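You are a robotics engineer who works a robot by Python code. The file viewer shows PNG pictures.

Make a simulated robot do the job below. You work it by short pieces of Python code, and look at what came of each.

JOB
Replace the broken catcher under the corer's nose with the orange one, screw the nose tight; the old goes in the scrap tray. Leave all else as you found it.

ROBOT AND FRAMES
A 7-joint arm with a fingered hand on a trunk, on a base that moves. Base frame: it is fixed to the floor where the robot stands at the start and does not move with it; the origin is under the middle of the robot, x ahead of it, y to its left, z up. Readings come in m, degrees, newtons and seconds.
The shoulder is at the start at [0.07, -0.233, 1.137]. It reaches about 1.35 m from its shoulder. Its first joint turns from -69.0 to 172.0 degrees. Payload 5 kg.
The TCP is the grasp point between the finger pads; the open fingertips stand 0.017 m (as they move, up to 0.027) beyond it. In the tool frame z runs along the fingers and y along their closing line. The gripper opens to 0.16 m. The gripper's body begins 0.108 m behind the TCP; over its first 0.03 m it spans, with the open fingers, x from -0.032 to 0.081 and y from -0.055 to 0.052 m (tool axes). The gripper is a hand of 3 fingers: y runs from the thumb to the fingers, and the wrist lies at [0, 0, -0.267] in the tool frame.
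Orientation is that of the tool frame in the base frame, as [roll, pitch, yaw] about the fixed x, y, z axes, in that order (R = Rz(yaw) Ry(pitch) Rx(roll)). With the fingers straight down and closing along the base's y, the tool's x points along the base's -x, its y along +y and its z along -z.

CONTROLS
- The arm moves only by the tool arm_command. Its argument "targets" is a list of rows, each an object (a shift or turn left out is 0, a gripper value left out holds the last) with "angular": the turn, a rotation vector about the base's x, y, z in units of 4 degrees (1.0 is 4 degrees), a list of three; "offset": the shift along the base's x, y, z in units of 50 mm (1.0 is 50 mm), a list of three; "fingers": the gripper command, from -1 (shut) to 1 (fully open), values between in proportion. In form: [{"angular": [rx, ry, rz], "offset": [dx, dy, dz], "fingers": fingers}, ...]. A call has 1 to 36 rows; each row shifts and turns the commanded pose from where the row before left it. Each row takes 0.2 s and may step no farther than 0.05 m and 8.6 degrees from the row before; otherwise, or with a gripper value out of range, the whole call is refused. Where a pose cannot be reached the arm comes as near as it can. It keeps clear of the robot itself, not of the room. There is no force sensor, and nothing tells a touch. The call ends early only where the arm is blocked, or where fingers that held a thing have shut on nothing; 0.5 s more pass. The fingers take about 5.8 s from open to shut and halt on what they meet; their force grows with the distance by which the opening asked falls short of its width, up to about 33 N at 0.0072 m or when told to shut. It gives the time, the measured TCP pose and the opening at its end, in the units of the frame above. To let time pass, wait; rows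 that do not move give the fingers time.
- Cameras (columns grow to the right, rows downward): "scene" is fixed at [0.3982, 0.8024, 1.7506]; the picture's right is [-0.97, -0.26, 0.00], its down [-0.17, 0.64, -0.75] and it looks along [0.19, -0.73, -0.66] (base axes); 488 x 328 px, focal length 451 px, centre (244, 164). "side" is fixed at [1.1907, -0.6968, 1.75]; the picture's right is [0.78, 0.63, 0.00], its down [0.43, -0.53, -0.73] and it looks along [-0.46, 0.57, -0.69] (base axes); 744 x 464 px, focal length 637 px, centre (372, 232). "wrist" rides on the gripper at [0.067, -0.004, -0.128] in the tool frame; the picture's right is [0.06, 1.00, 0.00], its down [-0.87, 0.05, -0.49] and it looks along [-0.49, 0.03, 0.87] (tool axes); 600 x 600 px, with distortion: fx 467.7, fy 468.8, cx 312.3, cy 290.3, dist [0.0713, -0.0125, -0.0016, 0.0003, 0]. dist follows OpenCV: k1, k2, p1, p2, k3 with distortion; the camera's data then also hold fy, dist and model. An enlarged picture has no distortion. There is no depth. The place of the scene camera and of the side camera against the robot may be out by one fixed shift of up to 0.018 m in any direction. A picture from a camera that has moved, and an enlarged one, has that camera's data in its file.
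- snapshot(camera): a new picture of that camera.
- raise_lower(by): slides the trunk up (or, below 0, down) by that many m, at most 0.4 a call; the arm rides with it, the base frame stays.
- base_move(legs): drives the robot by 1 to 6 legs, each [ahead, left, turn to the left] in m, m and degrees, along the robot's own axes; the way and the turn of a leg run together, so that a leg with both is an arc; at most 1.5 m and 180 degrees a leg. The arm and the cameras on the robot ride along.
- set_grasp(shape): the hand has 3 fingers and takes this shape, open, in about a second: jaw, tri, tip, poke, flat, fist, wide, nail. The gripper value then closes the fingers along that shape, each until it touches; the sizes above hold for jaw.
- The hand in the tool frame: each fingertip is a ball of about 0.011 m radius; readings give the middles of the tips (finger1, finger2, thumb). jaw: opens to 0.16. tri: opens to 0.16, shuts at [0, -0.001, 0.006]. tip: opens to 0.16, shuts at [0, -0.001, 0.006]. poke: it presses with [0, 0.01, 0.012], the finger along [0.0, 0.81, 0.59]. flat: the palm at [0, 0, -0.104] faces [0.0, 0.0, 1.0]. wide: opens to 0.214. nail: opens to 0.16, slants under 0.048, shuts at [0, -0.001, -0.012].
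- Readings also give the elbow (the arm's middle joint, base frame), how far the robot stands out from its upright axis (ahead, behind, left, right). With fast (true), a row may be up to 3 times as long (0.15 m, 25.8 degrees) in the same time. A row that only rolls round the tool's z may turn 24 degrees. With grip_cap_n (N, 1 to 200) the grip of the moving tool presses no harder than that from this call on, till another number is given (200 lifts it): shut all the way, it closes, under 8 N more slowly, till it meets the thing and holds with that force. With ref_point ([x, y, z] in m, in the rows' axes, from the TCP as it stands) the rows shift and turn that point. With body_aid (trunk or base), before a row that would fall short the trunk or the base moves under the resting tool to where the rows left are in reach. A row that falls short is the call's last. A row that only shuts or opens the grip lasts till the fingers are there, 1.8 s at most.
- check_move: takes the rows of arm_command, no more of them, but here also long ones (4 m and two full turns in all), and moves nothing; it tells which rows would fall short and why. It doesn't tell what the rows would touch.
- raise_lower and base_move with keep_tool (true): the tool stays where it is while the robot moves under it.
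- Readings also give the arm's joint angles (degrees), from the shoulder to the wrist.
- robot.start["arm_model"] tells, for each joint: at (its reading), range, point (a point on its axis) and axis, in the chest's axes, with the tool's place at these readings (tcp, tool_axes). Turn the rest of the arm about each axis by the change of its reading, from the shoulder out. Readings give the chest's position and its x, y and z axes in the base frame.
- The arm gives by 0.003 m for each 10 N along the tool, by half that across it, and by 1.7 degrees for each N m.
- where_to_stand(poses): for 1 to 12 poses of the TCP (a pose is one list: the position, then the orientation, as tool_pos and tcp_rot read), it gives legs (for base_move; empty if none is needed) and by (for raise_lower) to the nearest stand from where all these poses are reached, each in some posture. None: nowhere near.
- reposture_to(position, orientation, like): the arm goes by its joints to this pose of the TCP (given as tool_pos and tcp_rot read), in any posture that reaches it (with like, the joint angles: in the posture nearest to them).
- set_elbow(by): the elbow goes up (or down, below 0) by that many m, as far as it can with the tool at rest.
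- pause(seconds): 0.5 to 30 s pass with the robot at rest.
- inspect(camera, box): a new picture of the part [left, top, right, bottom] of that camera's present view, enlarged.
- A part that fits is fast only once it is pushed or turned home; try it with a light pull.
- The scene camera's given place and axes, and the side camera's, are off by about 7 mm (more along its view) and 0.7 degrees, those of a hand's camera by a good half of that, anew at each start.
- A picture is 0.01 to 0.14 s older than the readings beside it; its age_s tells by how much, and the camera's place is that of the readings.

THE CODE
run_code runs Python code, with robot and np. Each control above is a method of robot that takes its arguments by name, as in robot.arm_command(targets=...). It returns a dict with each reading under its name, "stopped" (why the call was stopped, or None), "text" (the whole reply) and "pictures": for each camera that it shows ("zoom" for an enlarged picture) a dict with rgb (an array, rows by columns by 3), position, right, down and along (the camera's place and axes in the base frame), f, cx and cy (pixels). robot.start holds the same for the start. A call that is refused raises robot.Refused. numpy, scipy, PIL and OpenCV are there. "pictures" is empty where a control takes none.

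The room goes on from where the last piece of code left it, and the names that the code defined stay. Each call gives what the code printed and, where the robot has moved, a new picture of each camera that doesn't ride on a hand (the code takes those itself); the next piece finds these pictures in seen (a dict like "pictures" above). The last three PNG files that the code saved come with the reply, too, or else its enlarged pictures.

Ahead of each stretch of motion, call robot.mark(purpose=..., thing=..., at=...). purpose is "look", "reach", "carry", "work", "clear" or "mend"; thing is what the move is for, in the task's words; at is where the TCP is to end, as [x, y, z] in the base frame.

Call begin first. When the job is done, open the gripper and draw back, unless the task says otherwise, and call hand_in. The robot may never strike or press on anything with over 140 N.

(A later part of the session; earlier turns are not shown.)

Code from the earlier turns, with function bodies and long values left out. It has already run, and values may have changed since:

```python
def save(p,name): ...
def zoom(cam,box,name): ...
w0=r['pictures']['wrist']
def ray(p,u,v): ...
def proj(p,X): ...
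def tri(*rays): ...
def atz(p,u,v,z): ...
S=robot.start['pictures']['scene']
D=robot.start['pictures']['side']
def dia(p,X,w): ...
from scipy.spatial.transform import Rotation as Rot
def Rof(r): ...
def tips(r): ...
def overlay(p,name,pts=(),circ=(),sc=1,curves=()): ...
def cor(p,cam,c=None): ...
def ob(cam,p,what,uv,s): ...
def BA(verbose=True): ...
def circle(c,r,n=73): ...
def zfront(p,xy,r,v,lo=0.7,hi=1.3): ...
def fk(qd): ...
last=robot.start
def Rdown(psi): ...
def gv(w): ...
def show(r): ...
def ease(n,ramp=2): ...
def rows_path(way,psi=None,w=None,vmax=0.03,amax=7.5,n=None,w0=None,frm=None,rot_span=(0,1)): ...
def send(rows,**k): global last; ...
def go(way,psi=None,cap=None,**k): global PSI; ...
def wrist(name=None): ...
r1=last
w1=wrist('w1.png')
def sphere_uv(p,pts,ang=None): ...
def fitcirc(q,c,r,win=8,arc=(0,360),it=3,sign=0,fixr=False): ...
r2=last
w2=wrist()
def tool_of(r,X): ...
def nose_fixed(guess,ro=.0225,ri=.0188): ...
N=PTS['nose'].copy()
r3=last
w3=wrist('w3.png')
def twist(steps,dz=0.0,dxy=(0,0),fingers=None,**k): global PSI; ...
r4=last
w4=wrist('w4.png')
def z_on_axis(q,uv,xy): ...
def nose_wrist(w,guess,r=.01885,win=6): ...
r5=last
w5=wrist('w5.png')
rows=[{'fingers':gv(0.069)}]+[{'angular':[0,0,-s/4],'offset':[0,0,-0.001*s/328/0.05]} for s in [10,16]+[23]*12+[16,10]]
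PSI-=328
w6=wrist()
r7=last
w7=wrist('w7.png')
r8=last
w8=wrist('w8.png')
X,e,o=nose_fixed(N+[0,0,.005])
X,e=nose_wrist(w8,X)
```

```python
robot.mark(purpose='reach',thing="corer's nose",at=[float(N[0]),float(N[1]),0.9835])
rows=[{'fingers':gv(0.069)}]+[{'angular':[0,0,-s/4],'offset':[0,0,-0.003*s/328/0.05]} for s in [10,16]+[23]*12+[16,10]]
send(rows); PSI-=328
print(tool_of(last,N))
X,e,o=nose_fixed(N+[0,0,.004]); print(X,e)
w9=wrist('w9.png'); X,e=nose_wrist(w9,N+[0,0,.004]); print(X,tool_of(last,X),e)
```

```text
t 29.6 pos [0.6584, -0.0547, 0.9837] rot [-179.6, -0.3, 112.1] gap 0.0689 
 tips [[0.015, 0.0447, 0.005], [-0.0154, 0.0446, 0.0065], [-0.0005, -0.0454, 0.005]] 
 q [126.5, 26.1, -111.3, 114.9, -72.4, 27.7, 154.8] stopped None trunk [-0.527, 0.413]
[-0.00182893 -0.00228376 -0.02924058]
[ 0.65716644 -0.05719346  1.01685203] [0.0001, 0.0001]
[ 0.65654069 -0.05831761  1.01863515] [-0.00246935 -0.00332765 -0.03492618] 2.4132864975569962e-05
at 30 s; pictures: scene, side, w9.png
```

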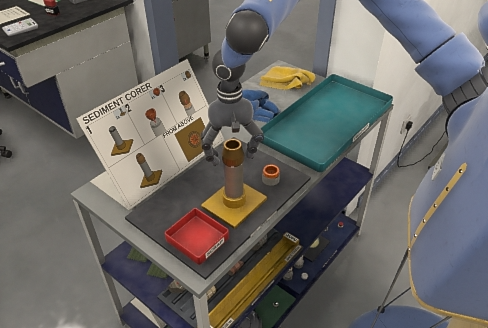

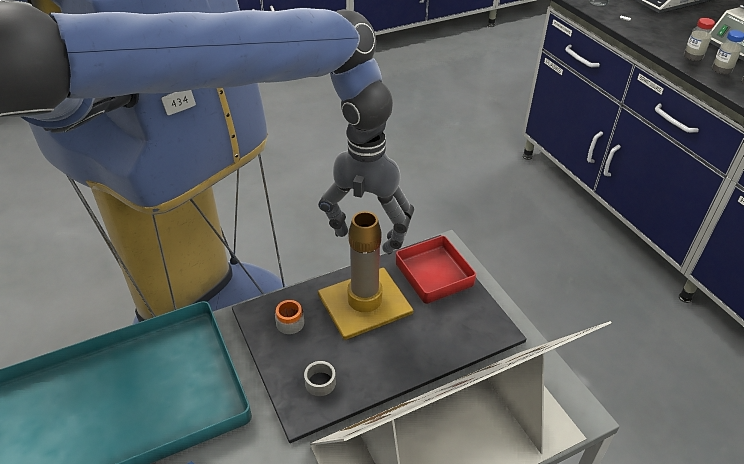

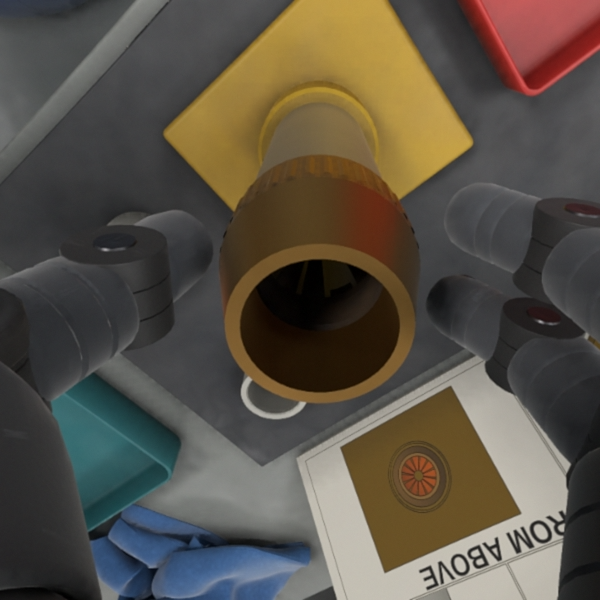

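```python
robot.mark(purpose='work',thing="corer's nose",at=[float(N[0]),float(N[1]),0.987])
send([{'offset':[-0.0014/0.05,-0.0028/0.05,0],'fingers':gv(0.064)},{'fingers':-1}])
r9=last; w9=wrist(); X,e=nose_wrist(w9,N+[0,0,.004]); print(X,tool_of(last,X),e)
twist([8,14]+[20]*7+[12,6],dz=0.003)
r10=last; w10=wrist('w10.png'); print(tool_of(r10,N))
X,e,o=nose_fixed(N+[0,0,.006]); print(X,e,[(k[3],k[4]) for k in o]); save(o[0][1],'a.png'); save(o[1][1],'b.png')
X,e=nose_wrist(w10,X); print(X,tool_of(r10,X),e)
```

```text
t 31.2 pos [0.6566, -0.0577, 0.9833] rot [-179.7, -0.3, 112.5] gap 0.0496 
 tips [[0.0144, 0.0341, 0.0059], [-0.0153, 0.0346, 0.0067], [-0.0002, -0.0356, 0.0034]] 
 q [126.9, 26.3, -111.9, 115.4, -71.7, 27.7, 154.8] stopped None trunk [-0.527, 0.413]
[ 0.65690593 -0.05774345  1.01815387] [ 2.52793907e-05  8.35140465e-05 -3.48551298e-02] 1.7180456755565982e-06
t 33.8 pos [0.6583, -0.0575, 0.9849] rot [-179.9, 0.0, -67.0] gap 0.049 
 tips [[0.0144, 0.0341, 0.0059], [-0.0153, 0.0346, 0.0067], [-0.0002, -0.0356, 0.0034]] 
 q [137.5, 21.4, -126.4, 116.5, -56.1, 31.8, -22.4] stopped None trunk [-0.527, 0.413]
psi 113.0 wanted 112.39999999999998
[-0.00058917  0.0008754  -0.0280474 ]
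[ 0.65716143 -0.05725796  1.0178745 ] [0.0001, 0.0001] [(np.float64(0.018889098463350785), 3.4458289354128563e-06), (np.float64(0.018674038872126267), 4.5897307274205684e-05)]
[ 0.65657084 -0.05610329  1.01941437] [-0.00196132  0.00098572 -0.03451614] 2.5135946296642522e-05
at 34 s; pictures: scene, side, w10.png, a.png, b.png
```

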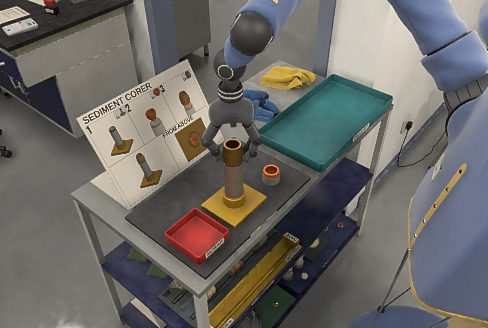

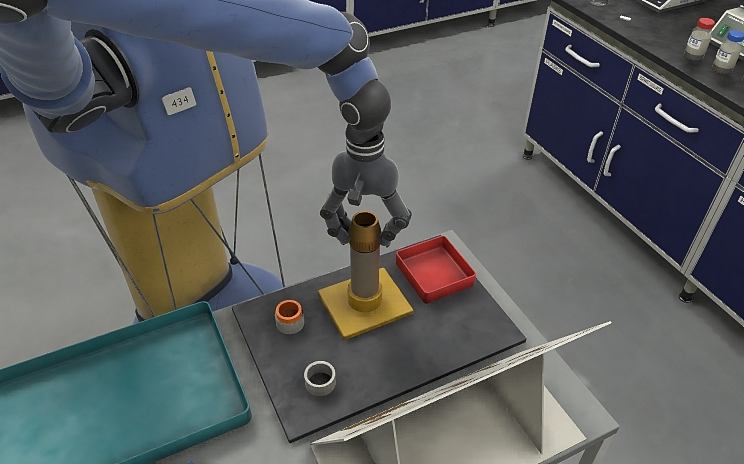

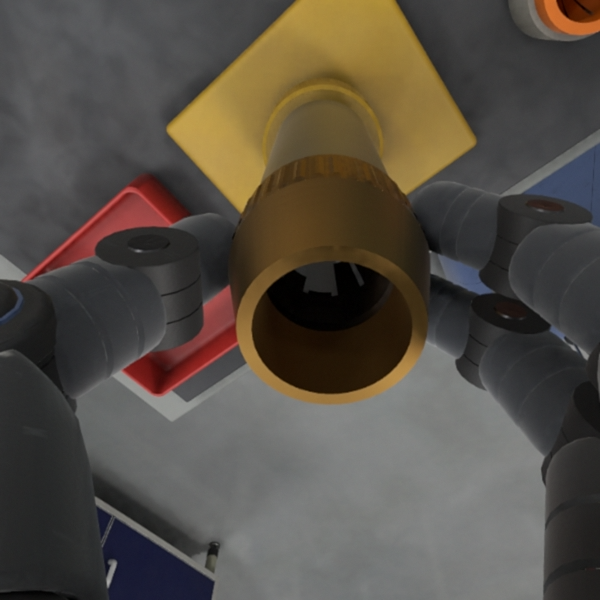

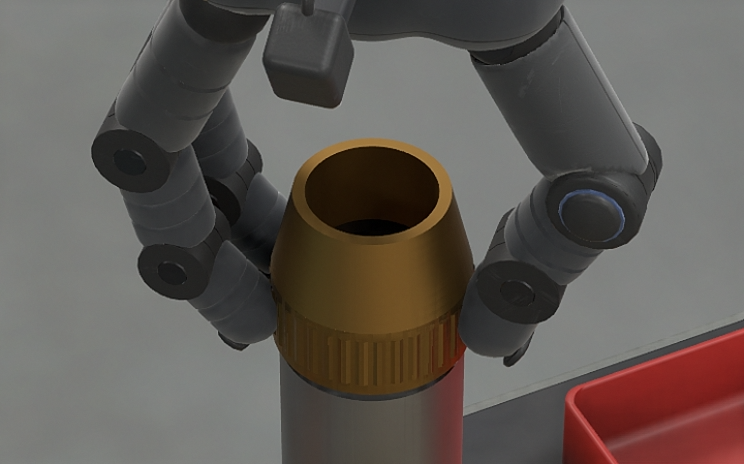

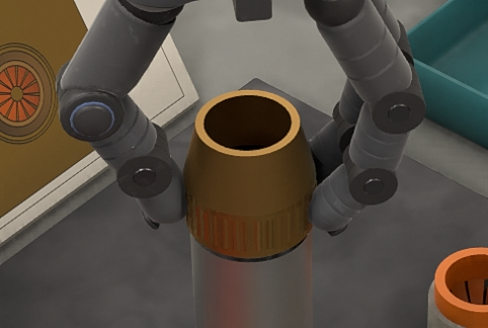

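```python
robot.mark(purpose='work',thing="corer's nose",at=[float(N[0]),float(N[1]),0.988])
twist([8,14]+[21.6]*5+[12,6],dz=0.0025)
r11=last; w11=wrist('w11.png'); print(tool_of(r11,N))
X,e,o=nose_fixed(N+[0,0,.007]); print(X,e,[(k[3],k[4]) for k in o]); save(o[0][1],'a.png'); save(o[1][1],'b.png')
X,e=nose_wrist(w11,X); print(X,tool_of(r11,X),e)
```

```text
t 36.1 pos [0.6567, -0.0569, 0.9852] rot [-179.8, -0.4, 81.1] gap 0.0482 
 tips [[0.0144, 0.0341, 0.0059], [-0.0153, 0.0346, 0.0067], [0.0001, -0.0374, 0.0046]] 
 q [143.0, 17.5, -134.5, 117.1, -46.1, 34.2, -167.9] stopped None trunk [-0.527, 0.413]
psi 261.1 wanted 261.0
[-0.00013981  0.00048062 -0.02774933]
[ 0.65718911 -0.05728293  1.01873405] [0.0001, 0.0001] [(np.float64(0.018934496295459846), 7.358465316960328e-05), (np.float64(0.01866125409458533), 7.734392366291927e-05)]
[ 0.65625692 -0.05712438  1.01979303] [-4.87160330e-05 -5.23781160e-04 -3.45925945e-02] 1.000201332892331e-06
at 36 s; pictures: scene, side, w11.png, a.png, b.png
```

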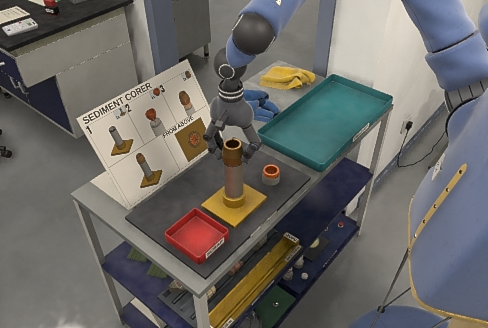

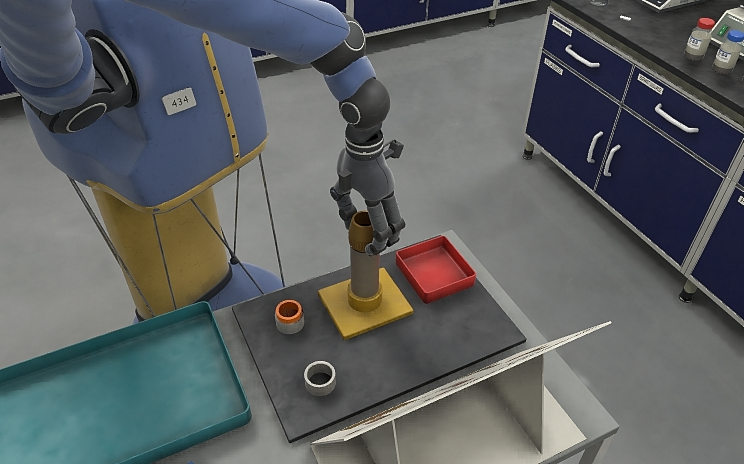

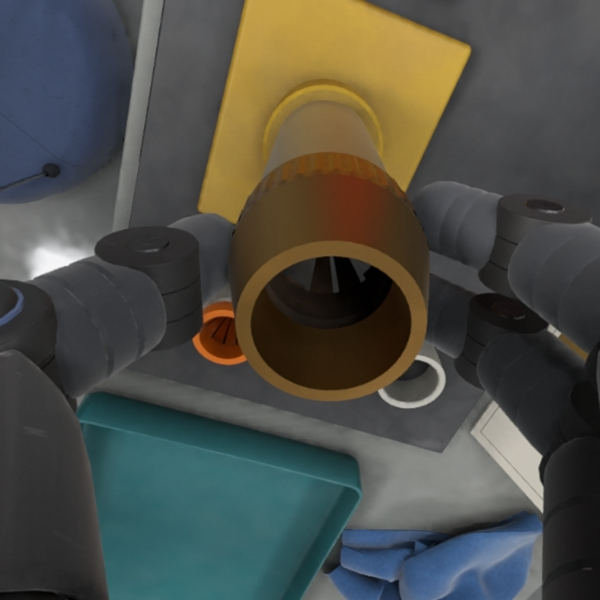

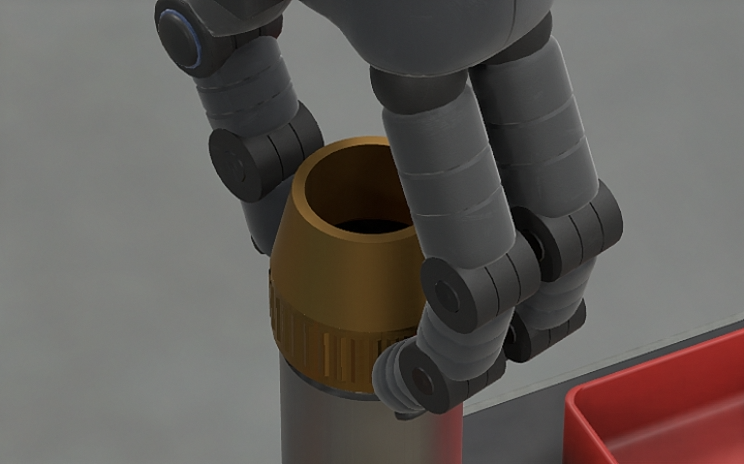

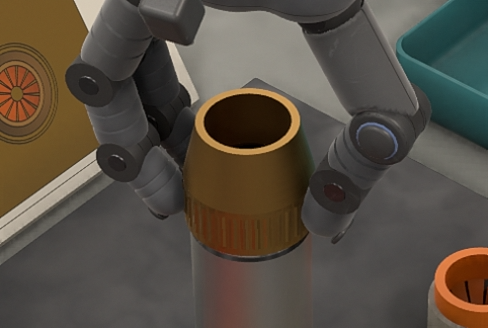

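```python
robot.mark(purpose='reach',thing="corer's nose",at=[float(N[0]),float(N[1]),0.9855])
rows=[{'fingers':gv(0.069)}]+[{'angular':[0,0,-s/4],'offset':[0,0,-0.003*s/328/0.05]} for s in [10,16]+[23]*12+[16,10]]
send(rows); PSI-=328
print(tool_of(last,N))
X,e,o=nose_fixed(N+[0,0,.006]); print(X,e)
w12=wrist('w12.png'); X,e=nose_wrist(w12,N+[0,0,.006]); print(X,tool_of(last,X),e)
```

```text
t 41.0 pos [0.6577, -0.0577, 0.9866] rot [-179.8, -0.2, 112.2] gap 0.0681 
 tips [[0.016, 0.0462, 0.0069], [-0.0152, 0.0452, 0.0074], [0.0001, -0.047, 0.0053]] 
 q [127.1, 26.3, -111.8, 115.3, -72.0, 27.9, 154.8] stopped None trunk [-0.527, 0.413]
[ 0.00062663 -0.00039335 -0.02634259]
[ 0.65715216 -0.05731153  1.01869263] [0.0001, 0.0001]
[ 0.65698438 -0.05689343  1.01999628] [ 0.00113374 -0.00047438 -0.03339107] 4.570666143143866e-05
at 41 s; pictures: scene, side, w12.png
```

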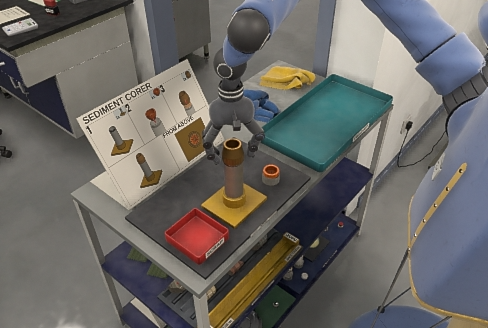

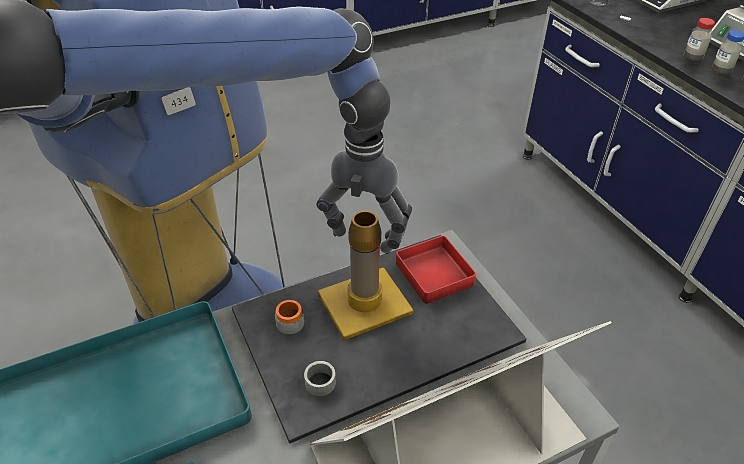

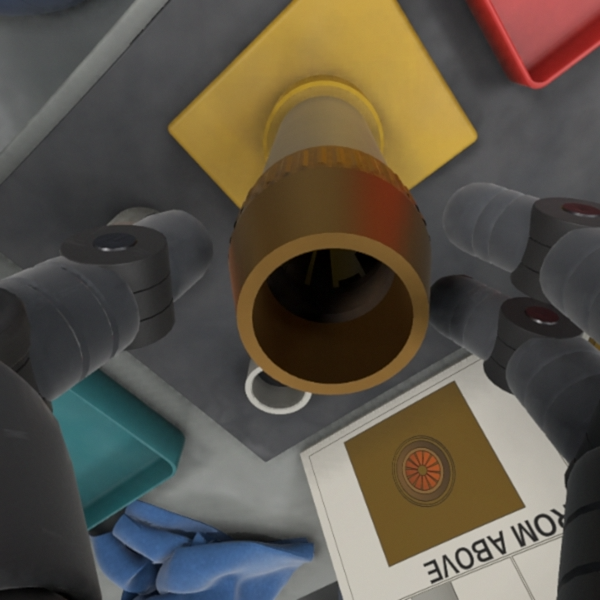

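```python
robot.mark(purpose='work',thing="corer's nose",at=[float(N[0]),float(N[1]),0.989])
d=(Rof(last)@np.array([0.0012,0,0.001]))/0.05
send([{'offset':d.tolist(),'fingers':gv(0.064)},{'fingers':-1}])
r12=last; w12=wrist(); X,e=nose_wrist(w12,N+[0,0,.006]); print(X,tool_of(last,X),e)
twist([8,14]+[20]*7+[12,6],dz=0.0035)
r13=last; w13=wrist('w13.png'); print(tool_of(r13,N))
X,e,o=nose_fixed(N+[0,0,.008]); print(X,e,[(k[3],k[4]) for k in o]); save(o[0][1],'a.png'); save(o[1][1],'b.png')
X,e=nose_wrist(w13,X); print(X,tool_of(r13,X),e)
```

```text
t 42.5 pos [0.6564, -0.058, 0.9845] rot [-179.9, -0.1, 112.4] gap 0.0487 
 tips [[0.0155, 0.0343, 0.0065], [-0.0154, 0.0339, 0.0061], [0.0006, -0.036, 0.0039]] 
 q [126.9, 26.2, -111.8, 115.3, -71.9, 27.7, 154.6] stopped None trunk [-0.527, 0.413]
[ 0.65744775 -0.05721362  1.02043791] [ 0.0003905   0.00120564 -0.03593944] 3.956354239621415e-05
t 45.1 pos [0.6588, -0.0581, 0.9867] rot [-179.8, 0.1, -67.3] gap 0.0473 
 tips [[0.0149, 0.0334, 0.0057], [-0.015, 0.0327, 0.006], [0.0, -0.037, 0.0047]] 
 q [137.8, 21.4, -126.5, 116.7, -56.0, 31.9, -22.0] stopped None trunk [-0.527, 0.413]
psi 112.69999999999999 wanted 113.10000000000002
[-0.0013766   0.00106553 -0.02624735]
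[ 0.65710458 -0.05734679  1.01970003] [0.0001, 0.0001] [(np.float64(0.01888155868471933), 2.080674288541459e-06), (np.float64(0.018653099941075158), 8.567382438958056e-05)]
[ 0.65612026 -0.05697529  1.02045485] [-0.00213063  0.0019203  -0.0337581 ] 4.265377395816852e-05
at 45 s; pictures: scene, side, w13.png, a.png, b.png
```

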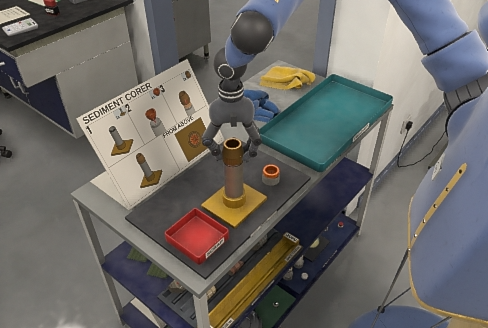

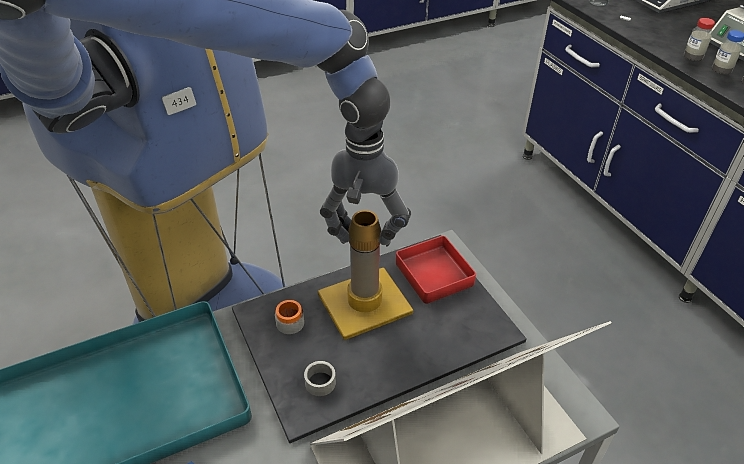

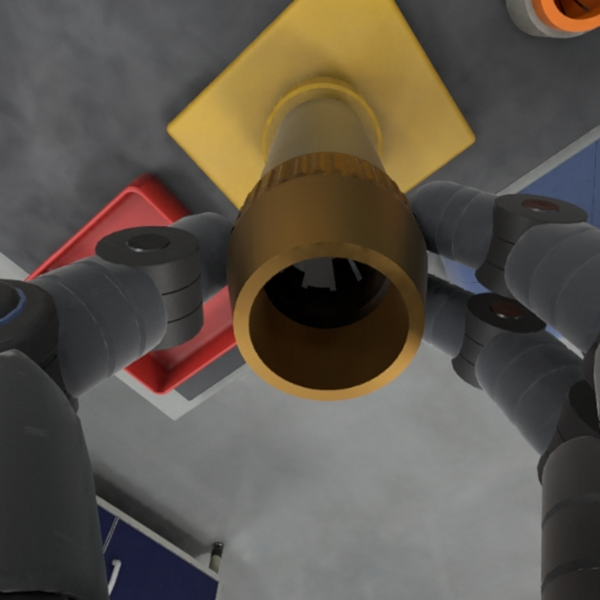

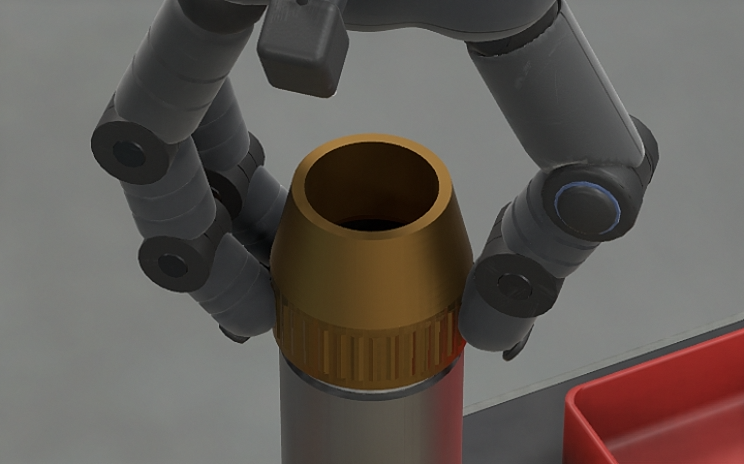

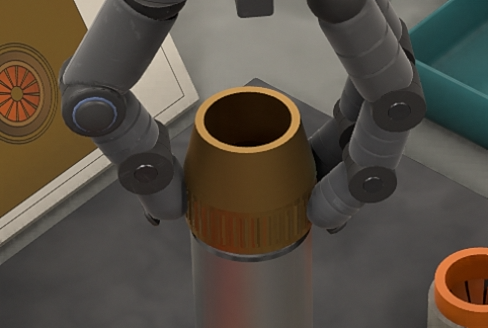

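```python
robot.mark(purpose='work',thing="corer's nose",at=[float(N[0]),float(N[1]),0.990])
twist([8,14]+[21.6]*5+[12,6],dz=0.002)
r14=last; w14=wrist('w14.png'); print(tool_of(r14,N))
X,e,o=nose_fixed(N+[0,0,.009]); print(X,e,[(k[3],k[4]) for k in o]); save(o[0][1],'a.png'); save(o[1][1],'b.png')
X,e=nose_wrist(w14,X); print(X,tool_of(r14,X),e)
```

```text
t 47.2 pos [0.6556, -0.0584, 0.9888] rot [-179.7, -0.4, 80.8] gap 0.0462 
 tips [[0.0149, 0.0334, 0.0057], [-0.0154, 0.0328, 0.0071], [-0.0005, -0.0363, 0.005]] 
 q [142.9, 17.7, -134.2, 117.2, -46.3, 34.2, -167.9] stopped None trunk [-0.527, 0.413]
psi 260.8 wanted 260.7
[ 0.00149462  0.00129885 -0.02414312]
[ 0.65713239 -0.05730373  1.02051785] [0.0001, 0.0001] [(np.float64(0.018960151366859156), 9.105299248101349e-05), (np.float64(0.018659524659465104), 8.027457104105122e-05)]
[ 0.65695576 -0.05784615  1.01986132] [ 0.00098032  0.00108715 -0.03106135] 2.1379174575866106e-06
at 47 s; pictures: scene, side, w14.png, a.png, b.png
```

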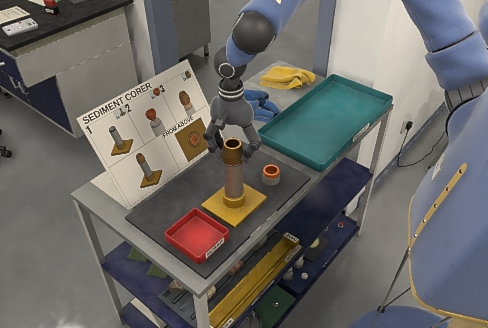

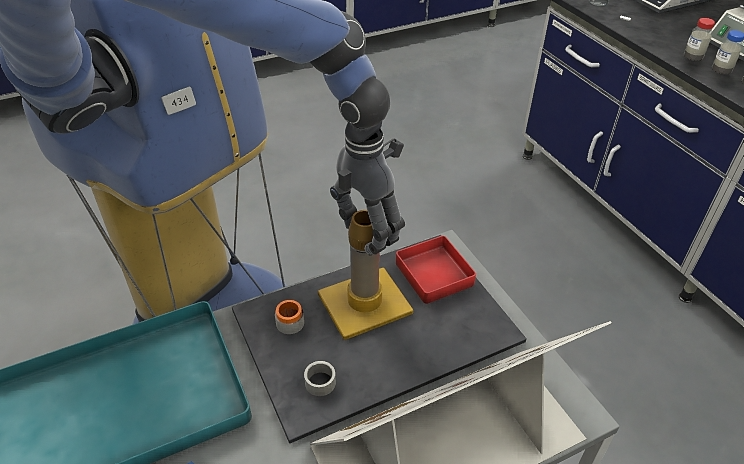

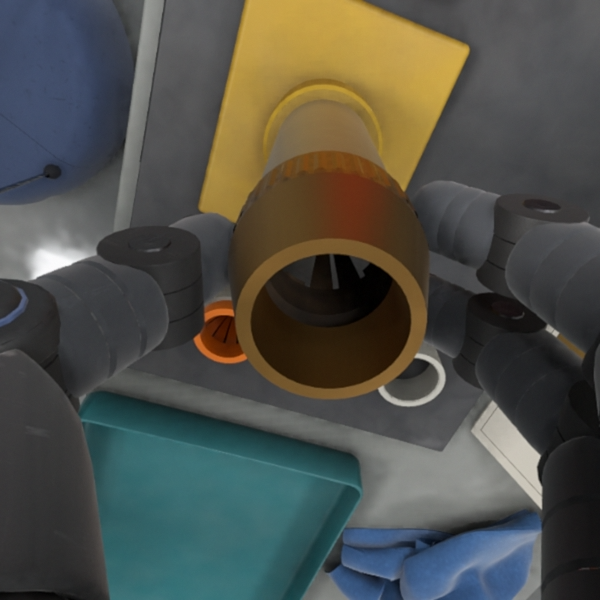

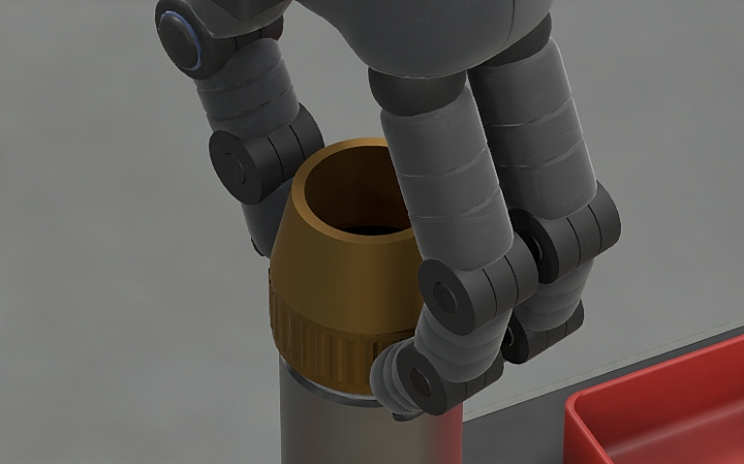

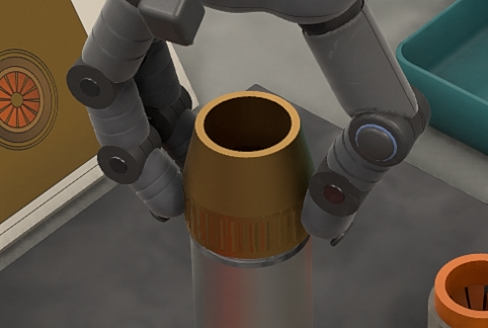

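```python
robot.mark(purpose='reach',thing="corer's nose",at=[float(N[0]),float(N[1]),0.987])
rows=[{'fingers':gv(0.069)}]+[{'angular':[0,0,-s/4],'offset':[0,0,-0.0037*s/328/0.05]} for s in [10,16]+[23]*12+[16,10]]
send(rows); PSI-=328
w15=wrist(); X,e=nose_wrist(w15,N+[0,0,.0075]); t=tool_of(last,X); print(X,t,e)
def rimuv(w,guess):
    q=cor(w,'wrist'); c,rr,e=fitcirc(q,guess,.01885,10,sign=1,it=4); return proj(q,c)[0]
print(rimuv(w15,X))
if np.hypot(t[0]+0.0005,t[1]-0.0003)<0.003:
    robot.mark(purpose='work',thing="corer's nose",at=[float(N[0]),float(N[1]),0.991])
    d=(Rof(last)@np.array([t[0]+0.0005,t[1]-0.0003,0]))*0.6/0.05
    send([{'offset':d.tolist(),'fingers':gv(0.064)},{'fingers':-1}])
    twist([8,14]+[20]*7+[12,6],dz=0.0035)
    r16=last; w16=wrist('w16.png'); print(tool_of(r16,N))
    X,e,o=nose_fixed(N+[0,0,.010]); print(X,e,[(k[3],k[4]) for k in o]); save(o[0][1],'a.png'); save(o[1][1],'b.png')
    X,e=nose_wrist(w16,X); print(X,tool_of(r16,X),e)
```

```text
t 52.2 pos [0.6575, -0.0594, 0.9885] rot [-179.9, -0.3, 112.2] gap 0.0681 
 tips [[0.0147, 0.0457, 0.0053], [-0.0152, 0.0453, 0.0076], [0.0003, -0.0458, 0.005]] 
 q [126.9, 26.4, -111.6, 115.3, -72.1, 27.8, 154.7] stopped None trunk [-0.527, 0.413]
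[ 0.65601585 -0.05705252  1.02159445] [ 0.00290747 -0.00054489 -0.03307878] 6.419147052400334e-06
[333.67609965 328.09794093]
at 52 s; pictures: scene, side
```

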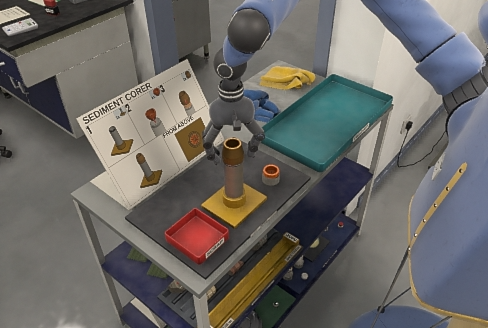

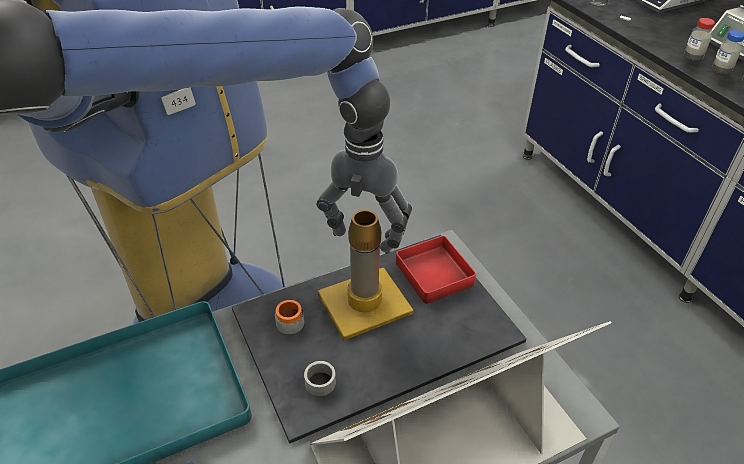

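```python
pairs=[(w0,robot.start),(w1,r1),(w2,r2),(w3,r3),(w4,r4),(w5,r5),(w7,r7),(w8,r8),(w10,r10),(w11,r11),(w13,r13),(w14,r14),(w15,last)]
for w,r_ in pairs: print(np.round(tool_of(r_,w['position'])*1000,1),np.round(Rof(r_).T@w['along'],4),np.round(Rof(r_).T@w['right'],4))
for i in range(3):
    s=robot.snapshot(camera='wrist'); print(s.get('tool_pos'),s.get('tcp_rot'),s['pictures']['wrist']['position'],s['pictures']['wrist']['along'],s.get('time'))
print(s['text'])
```

```text
[  66.6   -4.  -127.3] [-0.4907  0.0323  0.8707] [ 6.500e-02  9.979e-01 -5.000e-04]
[  67.7   -3.8 -127. ] [-0.4912  0.0296  0.8705] [0.0618 0.9981 0.001 ]
[  67.8   -4.6 -125.3] [-0.4901  0.0361  0.8709] [ 0.0638  0.9979 -0.0055]
[  67.2   -5.  -126.6] [-0.4901  0.0327  0.8711] [ 0.063   0.998  -0.0021]
[  64.8   -3.  -127.2] [-0.4887  0.0292  0.872 ] [0.0623 0.9981 0.0014]
[  68.1   -6.1 -124.9] [-0.4912  0.0324  0.8705] [ 6.51e-02  9.98e-01 -3.00e-04]
[  66.1   -4.3 -127.1] [-0.4904  0.0316  0.8709] [ 6.350e-02  9.981e-01 -4.000e-04]
[  67.7   -2.1 -126.6] [-0.4912  0.0316  0.8705] [ 6.41e-02  9.98e-01 -1.00e-04]
[  66.4   -4.1 -126.8] [-0.4913  0.0314  0.8703] [ 6.200e-02  9.981e-01 -9.000e-04]
[  67.5   -5.1 -127.3] [-0.4917  0.0295  0.8702] [6.140e-02 9.981e-01 9.000e-04]
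[  65.3   -2.1 -126.9] [-0.4885  0.0288  0.8722] [6.050e-02 9.982e-01 8.000e-04]
[  67.9   -3.8 -124.2] [-0.4899  0.0327  0.871 ] [ 0.0638  0.9979 -0.0015]
[  69.3   -5.9 -124.6] [-0.4902  0.0298  0.8711] [0.0654 0.9979 0.0026]
None None [0.6263 0.002  1.1135] [ 0.2097 -0.4389 -0.8737] None
None None [0.6263 0.002  1.1135] [ 0.2097 -0.4389 -0.8737] None
None None [0.6263 0.002  1.1135] [ 0.2097 -0.4389 -0.8737] None
taken
at 52 s; pictures: none, as the robot has not moved
```

```python
al=np.mean([Rof(r_).T@w['along'] for w,r_ in pairs],0); ri=np.mean([Rof(r_).T@w['right'] for w,r_ in pairs],0)
al/=np.linalg.norm(al); ri-=al*(ri@al); ri/=np.linalg.norm(ri); dn=np.cross(al,ri)
F=np.diag([-1,1,-1.])  # hand frame H: z up, = base axes at psi 0
def hand(w):
    q=dict(w); q['position']=F@np.array([0.067,-0.004,-0.127]); q['along']=F@al; q['right']=F@ri; q['down']=F@dn
    return cor(q,'wrist')
def ring_hand(w,guess,r,win=10,sign=1,arc=(0,360)):
    q=hand(w); c,rr,e=fitcirc(q,guess,r,win,sign=sign,it=4,arc=arc); o=q['position']; return o+(c-o)*r/rr,e
def H2B(v,psi=None): return Rot.from_euler('z',PSI if psi is None else psi,degrees=True).apply(v)
for n_,w in dict(w2=w2,w3=w3,w4=w4,w5=w5,w6=w6,w7=w7,w8=w8,w9=w9,w10=w10,w11=w11,w12=w12,w13=w13,w14=w14,w15=w15).items():
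    X,e=ring_hand(w,[0,0,.034],.01885); print(n_,np.round(X*1000,2),round(e*1e3,3))
```

```text
w2 [-1.15  0.18 33.14] 0.004
w3 [ 1.39  0.22 35.77] 0.01
w4 [ 1.38 -0.77 35.54] 0.002
w5 [ 1.57  0.34 35.31] 0.045
w6 [ 1.45 -2.26 34.63] 0.002
w7 [ 1.38 -0.49 35.22] 0.005
w8 [ 1.57 -0.47 35.01] 0.004
w9 [ 0.51  1.33 35.21] 0.006
w10 [ 1.28  1.1  34.59] 0.047
w11 [ 0.27  0.81 34.38] 0.044
w12 [ 0.26  1.11 34.96] 0.003
w13 [ 0.6   0.33 34.04] 0.047
w14 [-0.13  0.75 34.1 ] 0.045
w15 [-0.69  1.49 35.68] 0.045
at 52 s; pictures: none, as the robot has not moved
```

```python
robot.mark(purpose='work',thing="corer's nose",at=[float(N[0]),float(N[1]),0.991])
d=H2B([-0.0011,0.0008,0])/0.05
send([{'offset':d.tolist(),'fingers':gv(0.064)},{'fingers':-1}])
print(ring_hand(wrist(),[0,0,.035],.01885))
twist([8,14]+[20]*7+[12,6],dz=0.0035)
r16=last; w16=wrist('w16.png')
X,e,o=nose_fixed(N+[0,0,.010]); print(X,e,[(k[3],k[4]) for k in o]); save(o[0][1],'a.png'); save(o[1][1],'b.png')
print(ring_hand(w16,[0,0,.035],.01885))
```

```text
t 53.7 pos [0.6562, -0.0567, 0.9866] rot [-179.9, -0.2, 112.5] gap 0.0485 
 tips [[0.0151, 0.0338, 0.0059], [-0.0151, 0.0343, 0.0061], [-0.0011, -0.0356, 0.0044]] 
 q [126.8, 26.3, -111.6, 115.3, -72.1, 27.8, 154.6] stopped None trunk [-0.527, 0.413]
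(array([0.00065287, 0.00118301, 0.03562519]), 5.381288648116309e-06)
t 56.3 pos [0.6572, -0.0572, 0.9902] rot [-179.8, -0.1, -67.2] gap 0.048 
 tips [[0.0151, 0.0338, 0.0059], [-0.0151, 0.0343, 0.0061], [-0.0011, -0.0356, 0.0044]] 
 q [137.9, 21.1, -126.1, 116.3, -56.6, 32.3, -22.3] stopped None trunk [-0.527, 0.413]
psi 112.80000000000001 wanted 112.80000000000001
[ 0.65558537 -0.0565702   1.02428184] [0.0002, 0.0002] [(np.float64(0.018930948832804637), 6.715286413936337e-05), (np.float64(0.01871278887262966), 9.676269430117061e-05)]
(array([0.00075528, 0.00141546, 0.03530678]), 7.642074575346311e-06)
at 56 s; pictures: scene, side, w16.png, a.png, b.png
```

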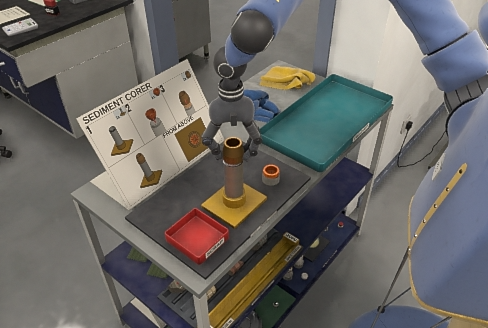

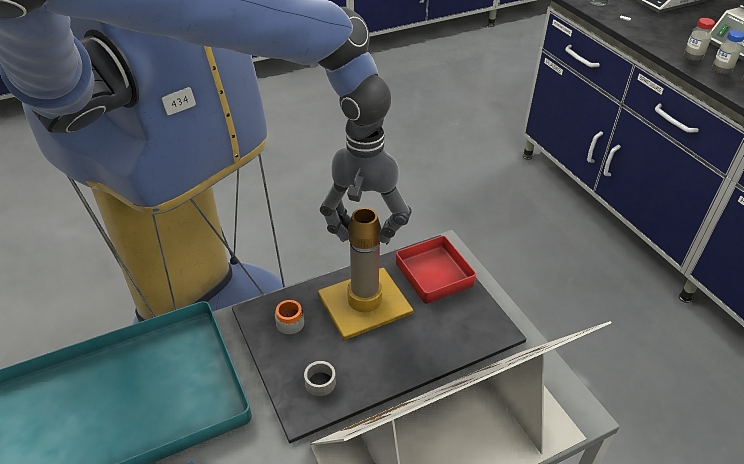

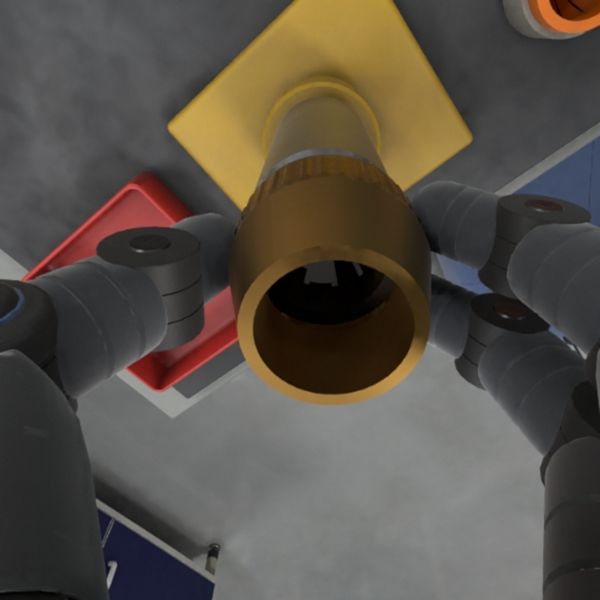

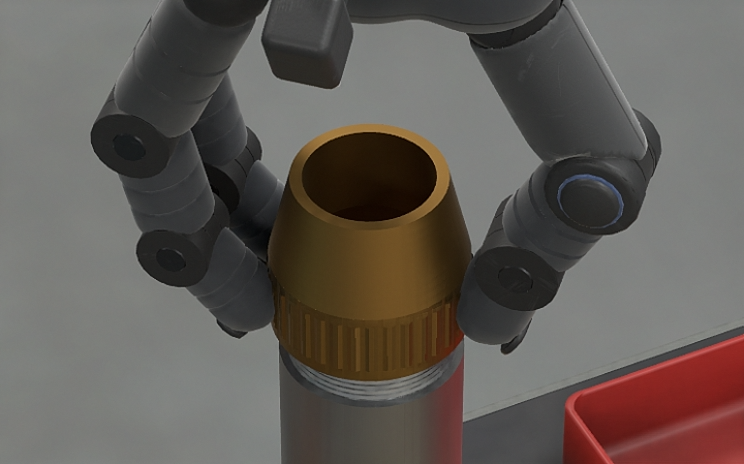

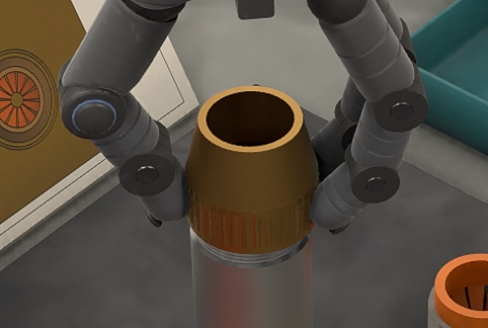

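```python
PARK=np.array([0.780,-0.116])
robot.mark(purpose='carry',thing="corer's nose",at=[0.780,-0.116,0.808])
send([{'offset':[0.0013/0.05,-0.0006/0.05,0.002/0.05]}]+[{'offset':[0,0,s/0.05]} for s in (0.004,0.006,0.008,0.009,0.007)])
r17=last; w17=wrist('w17.png')
X,e,o=nose_fixed(N+[0,0,.047]); print(X,e,[(k[3],k[4]) for k in o])
print(ring_hand(w17,[0,0,.035],.01885))
g1=zoom('side',[305,185,435,266],'a.png'); g2=zoom('scene',[185,118,280,182],'b.png')
print(robot.check_move(targets=rows_path([[PARK[0],PARK[1],1.03],[PARK[0],PARK[1],0.81]],psi=155))['text'])
```

```text
t 57.9 pos [0.6562, -0.0572, 1.0286] rot [-179.9, -0.3, -67.4] gap 0.048 
 tips [[0.0151, 0.0338, 0.0059], [-0.0151, 0.0343, 0.0061], [-0.0011, -0.0356, 0.0044]] 
 q [140.5, 21.3, -125.6, 115.0, -57.9, 35.9, -23.4] stopped None trunk [-0.527, 0.413]
[ 0.6560688  -0.05789054  1.06167394] [0.0001, 0.0001] [(np.float64(0.018961008069468148), 7.427618762306971e-05), (np.float64(0.018734344039574125), 0.0001031488284447251)]
(array([0.00057226, 0.00141376, 0.03551055]), 4.769088432600259e-05)
every row is in reach
fingertips at the last pose, as now bent (base frame): [[0.78, -0.153, 0.802], [0.753, -0.141, 0.802], [0.797, -0.084, 0.804]]
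at 58 s; pictures: scene, side, w17.png, a.png, b.png
```

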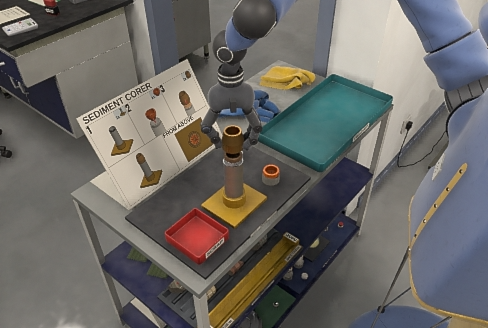

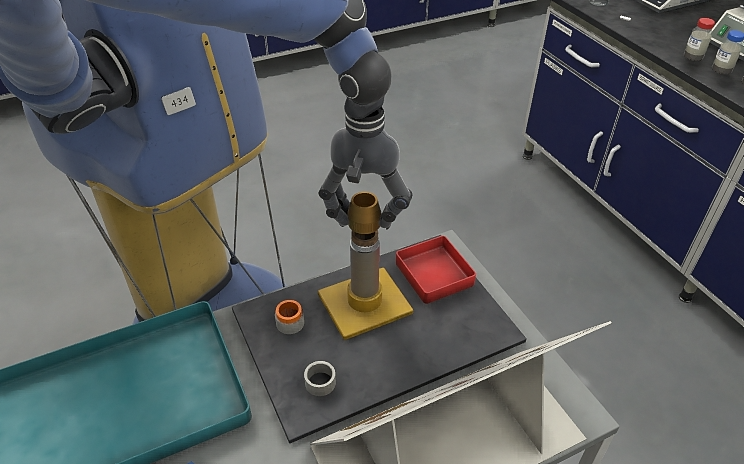

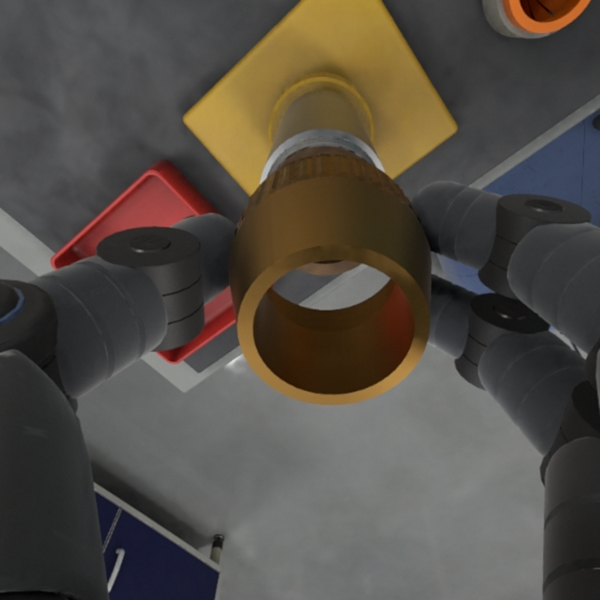

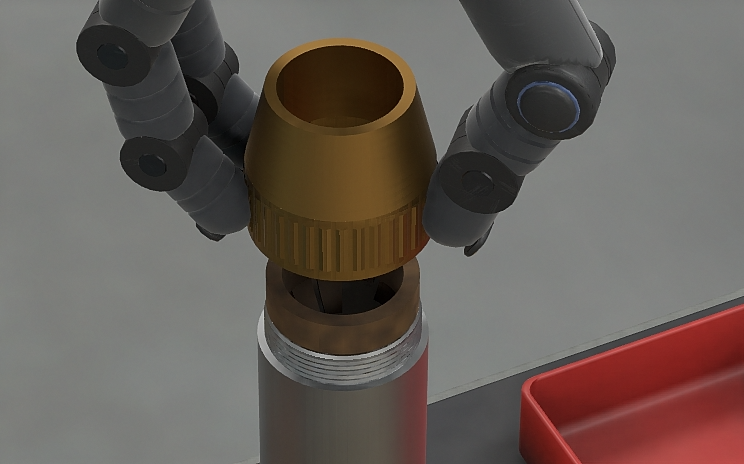

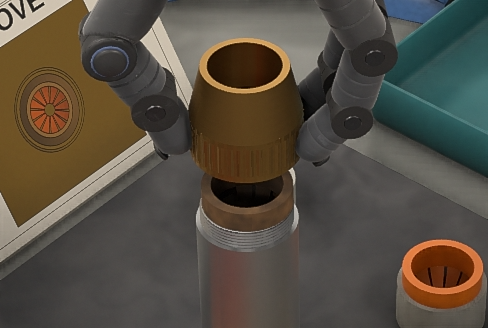

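```python
Sc,Dc=cor(S,'scene'),cor(D,'side')
print('card top',tri(ray(Sc,76,118.5),ray(Dc,611,323)),tri(ray(Sc,188,59.5),ray(Dc,345,439)),'card bottom',atz(Sc,129,211,0.785),atz(Sc,224,142,0.785))
go([[PARK[0],PARK[1],1.028],[PARK[0],PARK[1],0.822]],psi=155,vmax=0.03,rot_span=(0,.6))
r18=last; w18=wrist('w18.png')
X,e,o=nose_fixed(np.array(last['tool_pos'])+H2B([0.0006,0.0014,0.034])); print(X,e,[(k[3],k[4]) for k in o]); save(o[0][1],'a.png'); save(o[1][1],'b.png')
print(ring_hand(w18,[0,0,.035],.01885))
```

```text
card top (array([ 1.08835027, -0.02662516,  1.04401297]), [0.0004, 0.0004]) (array([ 0.90915492, -0.40517655,  1.04124228]), [0.0027, 0.0027]) card bottom [0.94934691 0.04223272 0.785     ] [ 0.77288899 -0.33063682  0.785     ]
t 61.2 pos [0.782, -0.1144, 0.8212] rot [-179.9, 0.2, -25.2] gap 0.048 
 tips [[0.0151, 0.0338, 0.0059], [-0.0151, 0.0343, 0.0061], [-0.0011, -0.0356, 0.0044]] 
 q [116.8, 24.5, -125.3, 101.6, -62.3, 19.0, -80.6] stopped None trunk [-0.527, 0.413]
[ 0.78036927 -0.11507089  0.85404539] [0.0001, 0.0001] [(np.float64(0.018959555889357518), 6.982914778649006e-05), (np.float64(0.018571280870802714), 0.0001407006059335851)]
(array([0.0008271 , 0.00146181, 0.03518912]), 1.7483366505175596e-06)
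at 61 s; pictures: scene, side, w18.png, a.png, b.png
```

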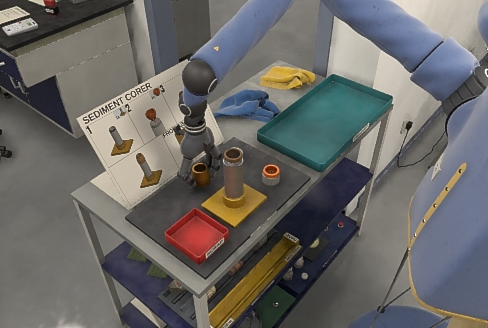

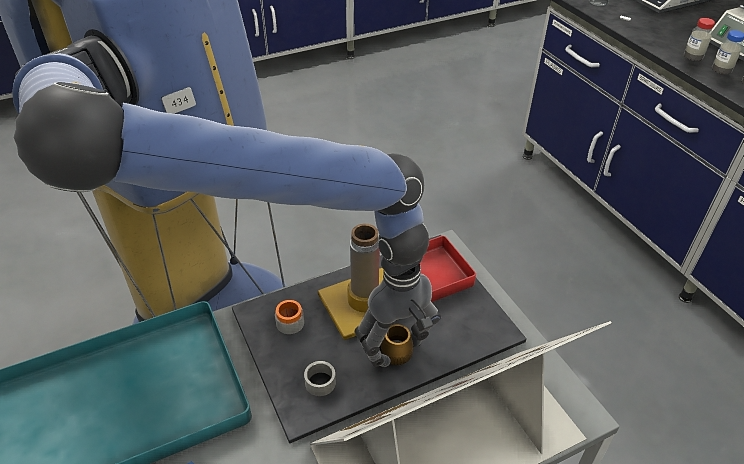

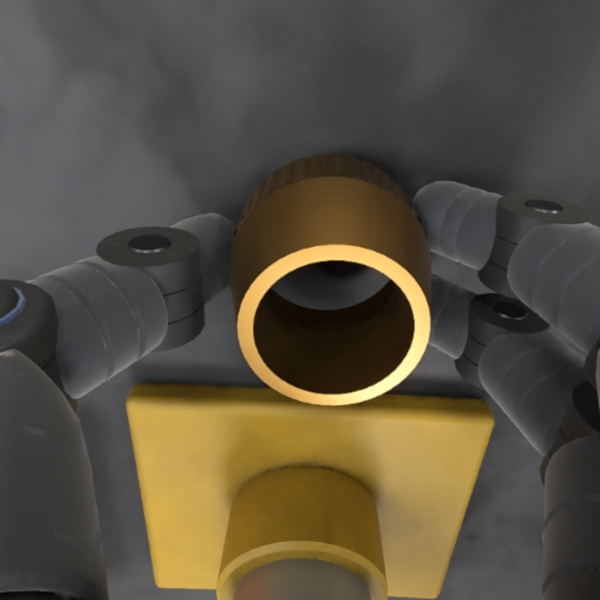

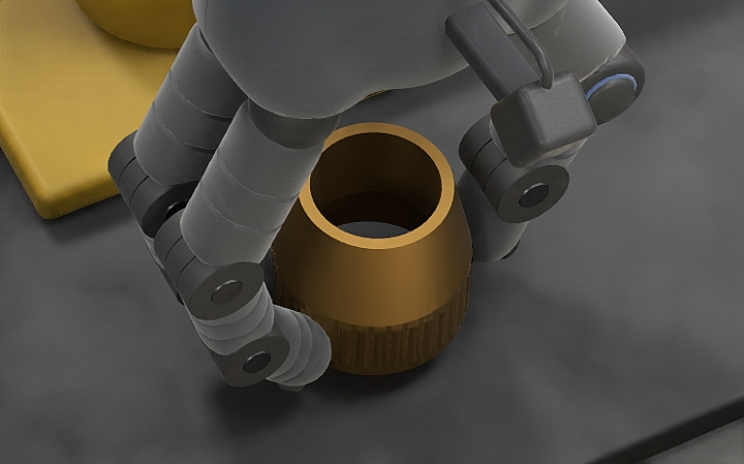

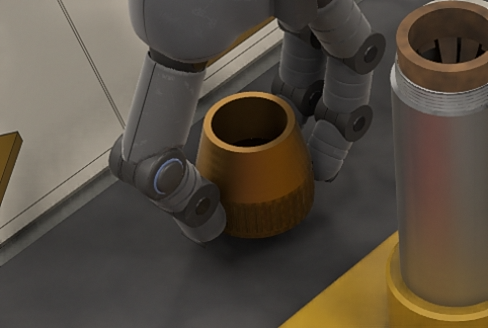

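```python
send([{'offset':[0,0,-s/0.05]} for s in (0.005,0.004,0.0025,0.0012)])
X,e,o=nose_fixed(X-[0,0,.0125]); print(X,e,[(k[3],k[4]) for k in o]); save(o[0][1],'c.png'); NP=X
w19=wrist(); print(ring_hand(w19,[0,0,.035],.01885))
g1=zoom('side',[325,212,405,262],'a.png'); g2=zoom('scene',[198,137,268,184],'b.png')
for g,cam,nm in ((g1,'side','a.png'),(g2,'scene','b.png')):
    q=cor(g,cam); overlay(q,nm,[[N[0],N[1],0.984]],curves=[circle([N[0],N[1],0.984],.024)],sc=1 if cam=='side' else 2)
```

```text
t 62.3 pos [0.7817, -0.1155, 0.8109] rot [179.9, 0.1, -25.1] gap 0.048 
 tips [[0.0151, 0.0338, 0.0059], [-0.0151, 0.0343, 0.0061], [-0.0011, -0.0356, 0.0044]] 
 q [116.0, 24.3, -125.5, 101.3, -62.2, 18.4, -80.7] stopped None trunk [-0.527, 0.413]
[ 0.78123198 -0.11569901  0.84466912] [0.0001, 0.0001] [(np.float64(0.01900302283326486), 6.007585285410996e-05), (np.float64(0.018705888864767824), 0.00011864034986090732)]
(array([0.00086881, 0.0014361 , 0.03521122]), 1.449097264426269e-06)
at 62 s; pictures: scene, side, c.png, a.png, b.png
```

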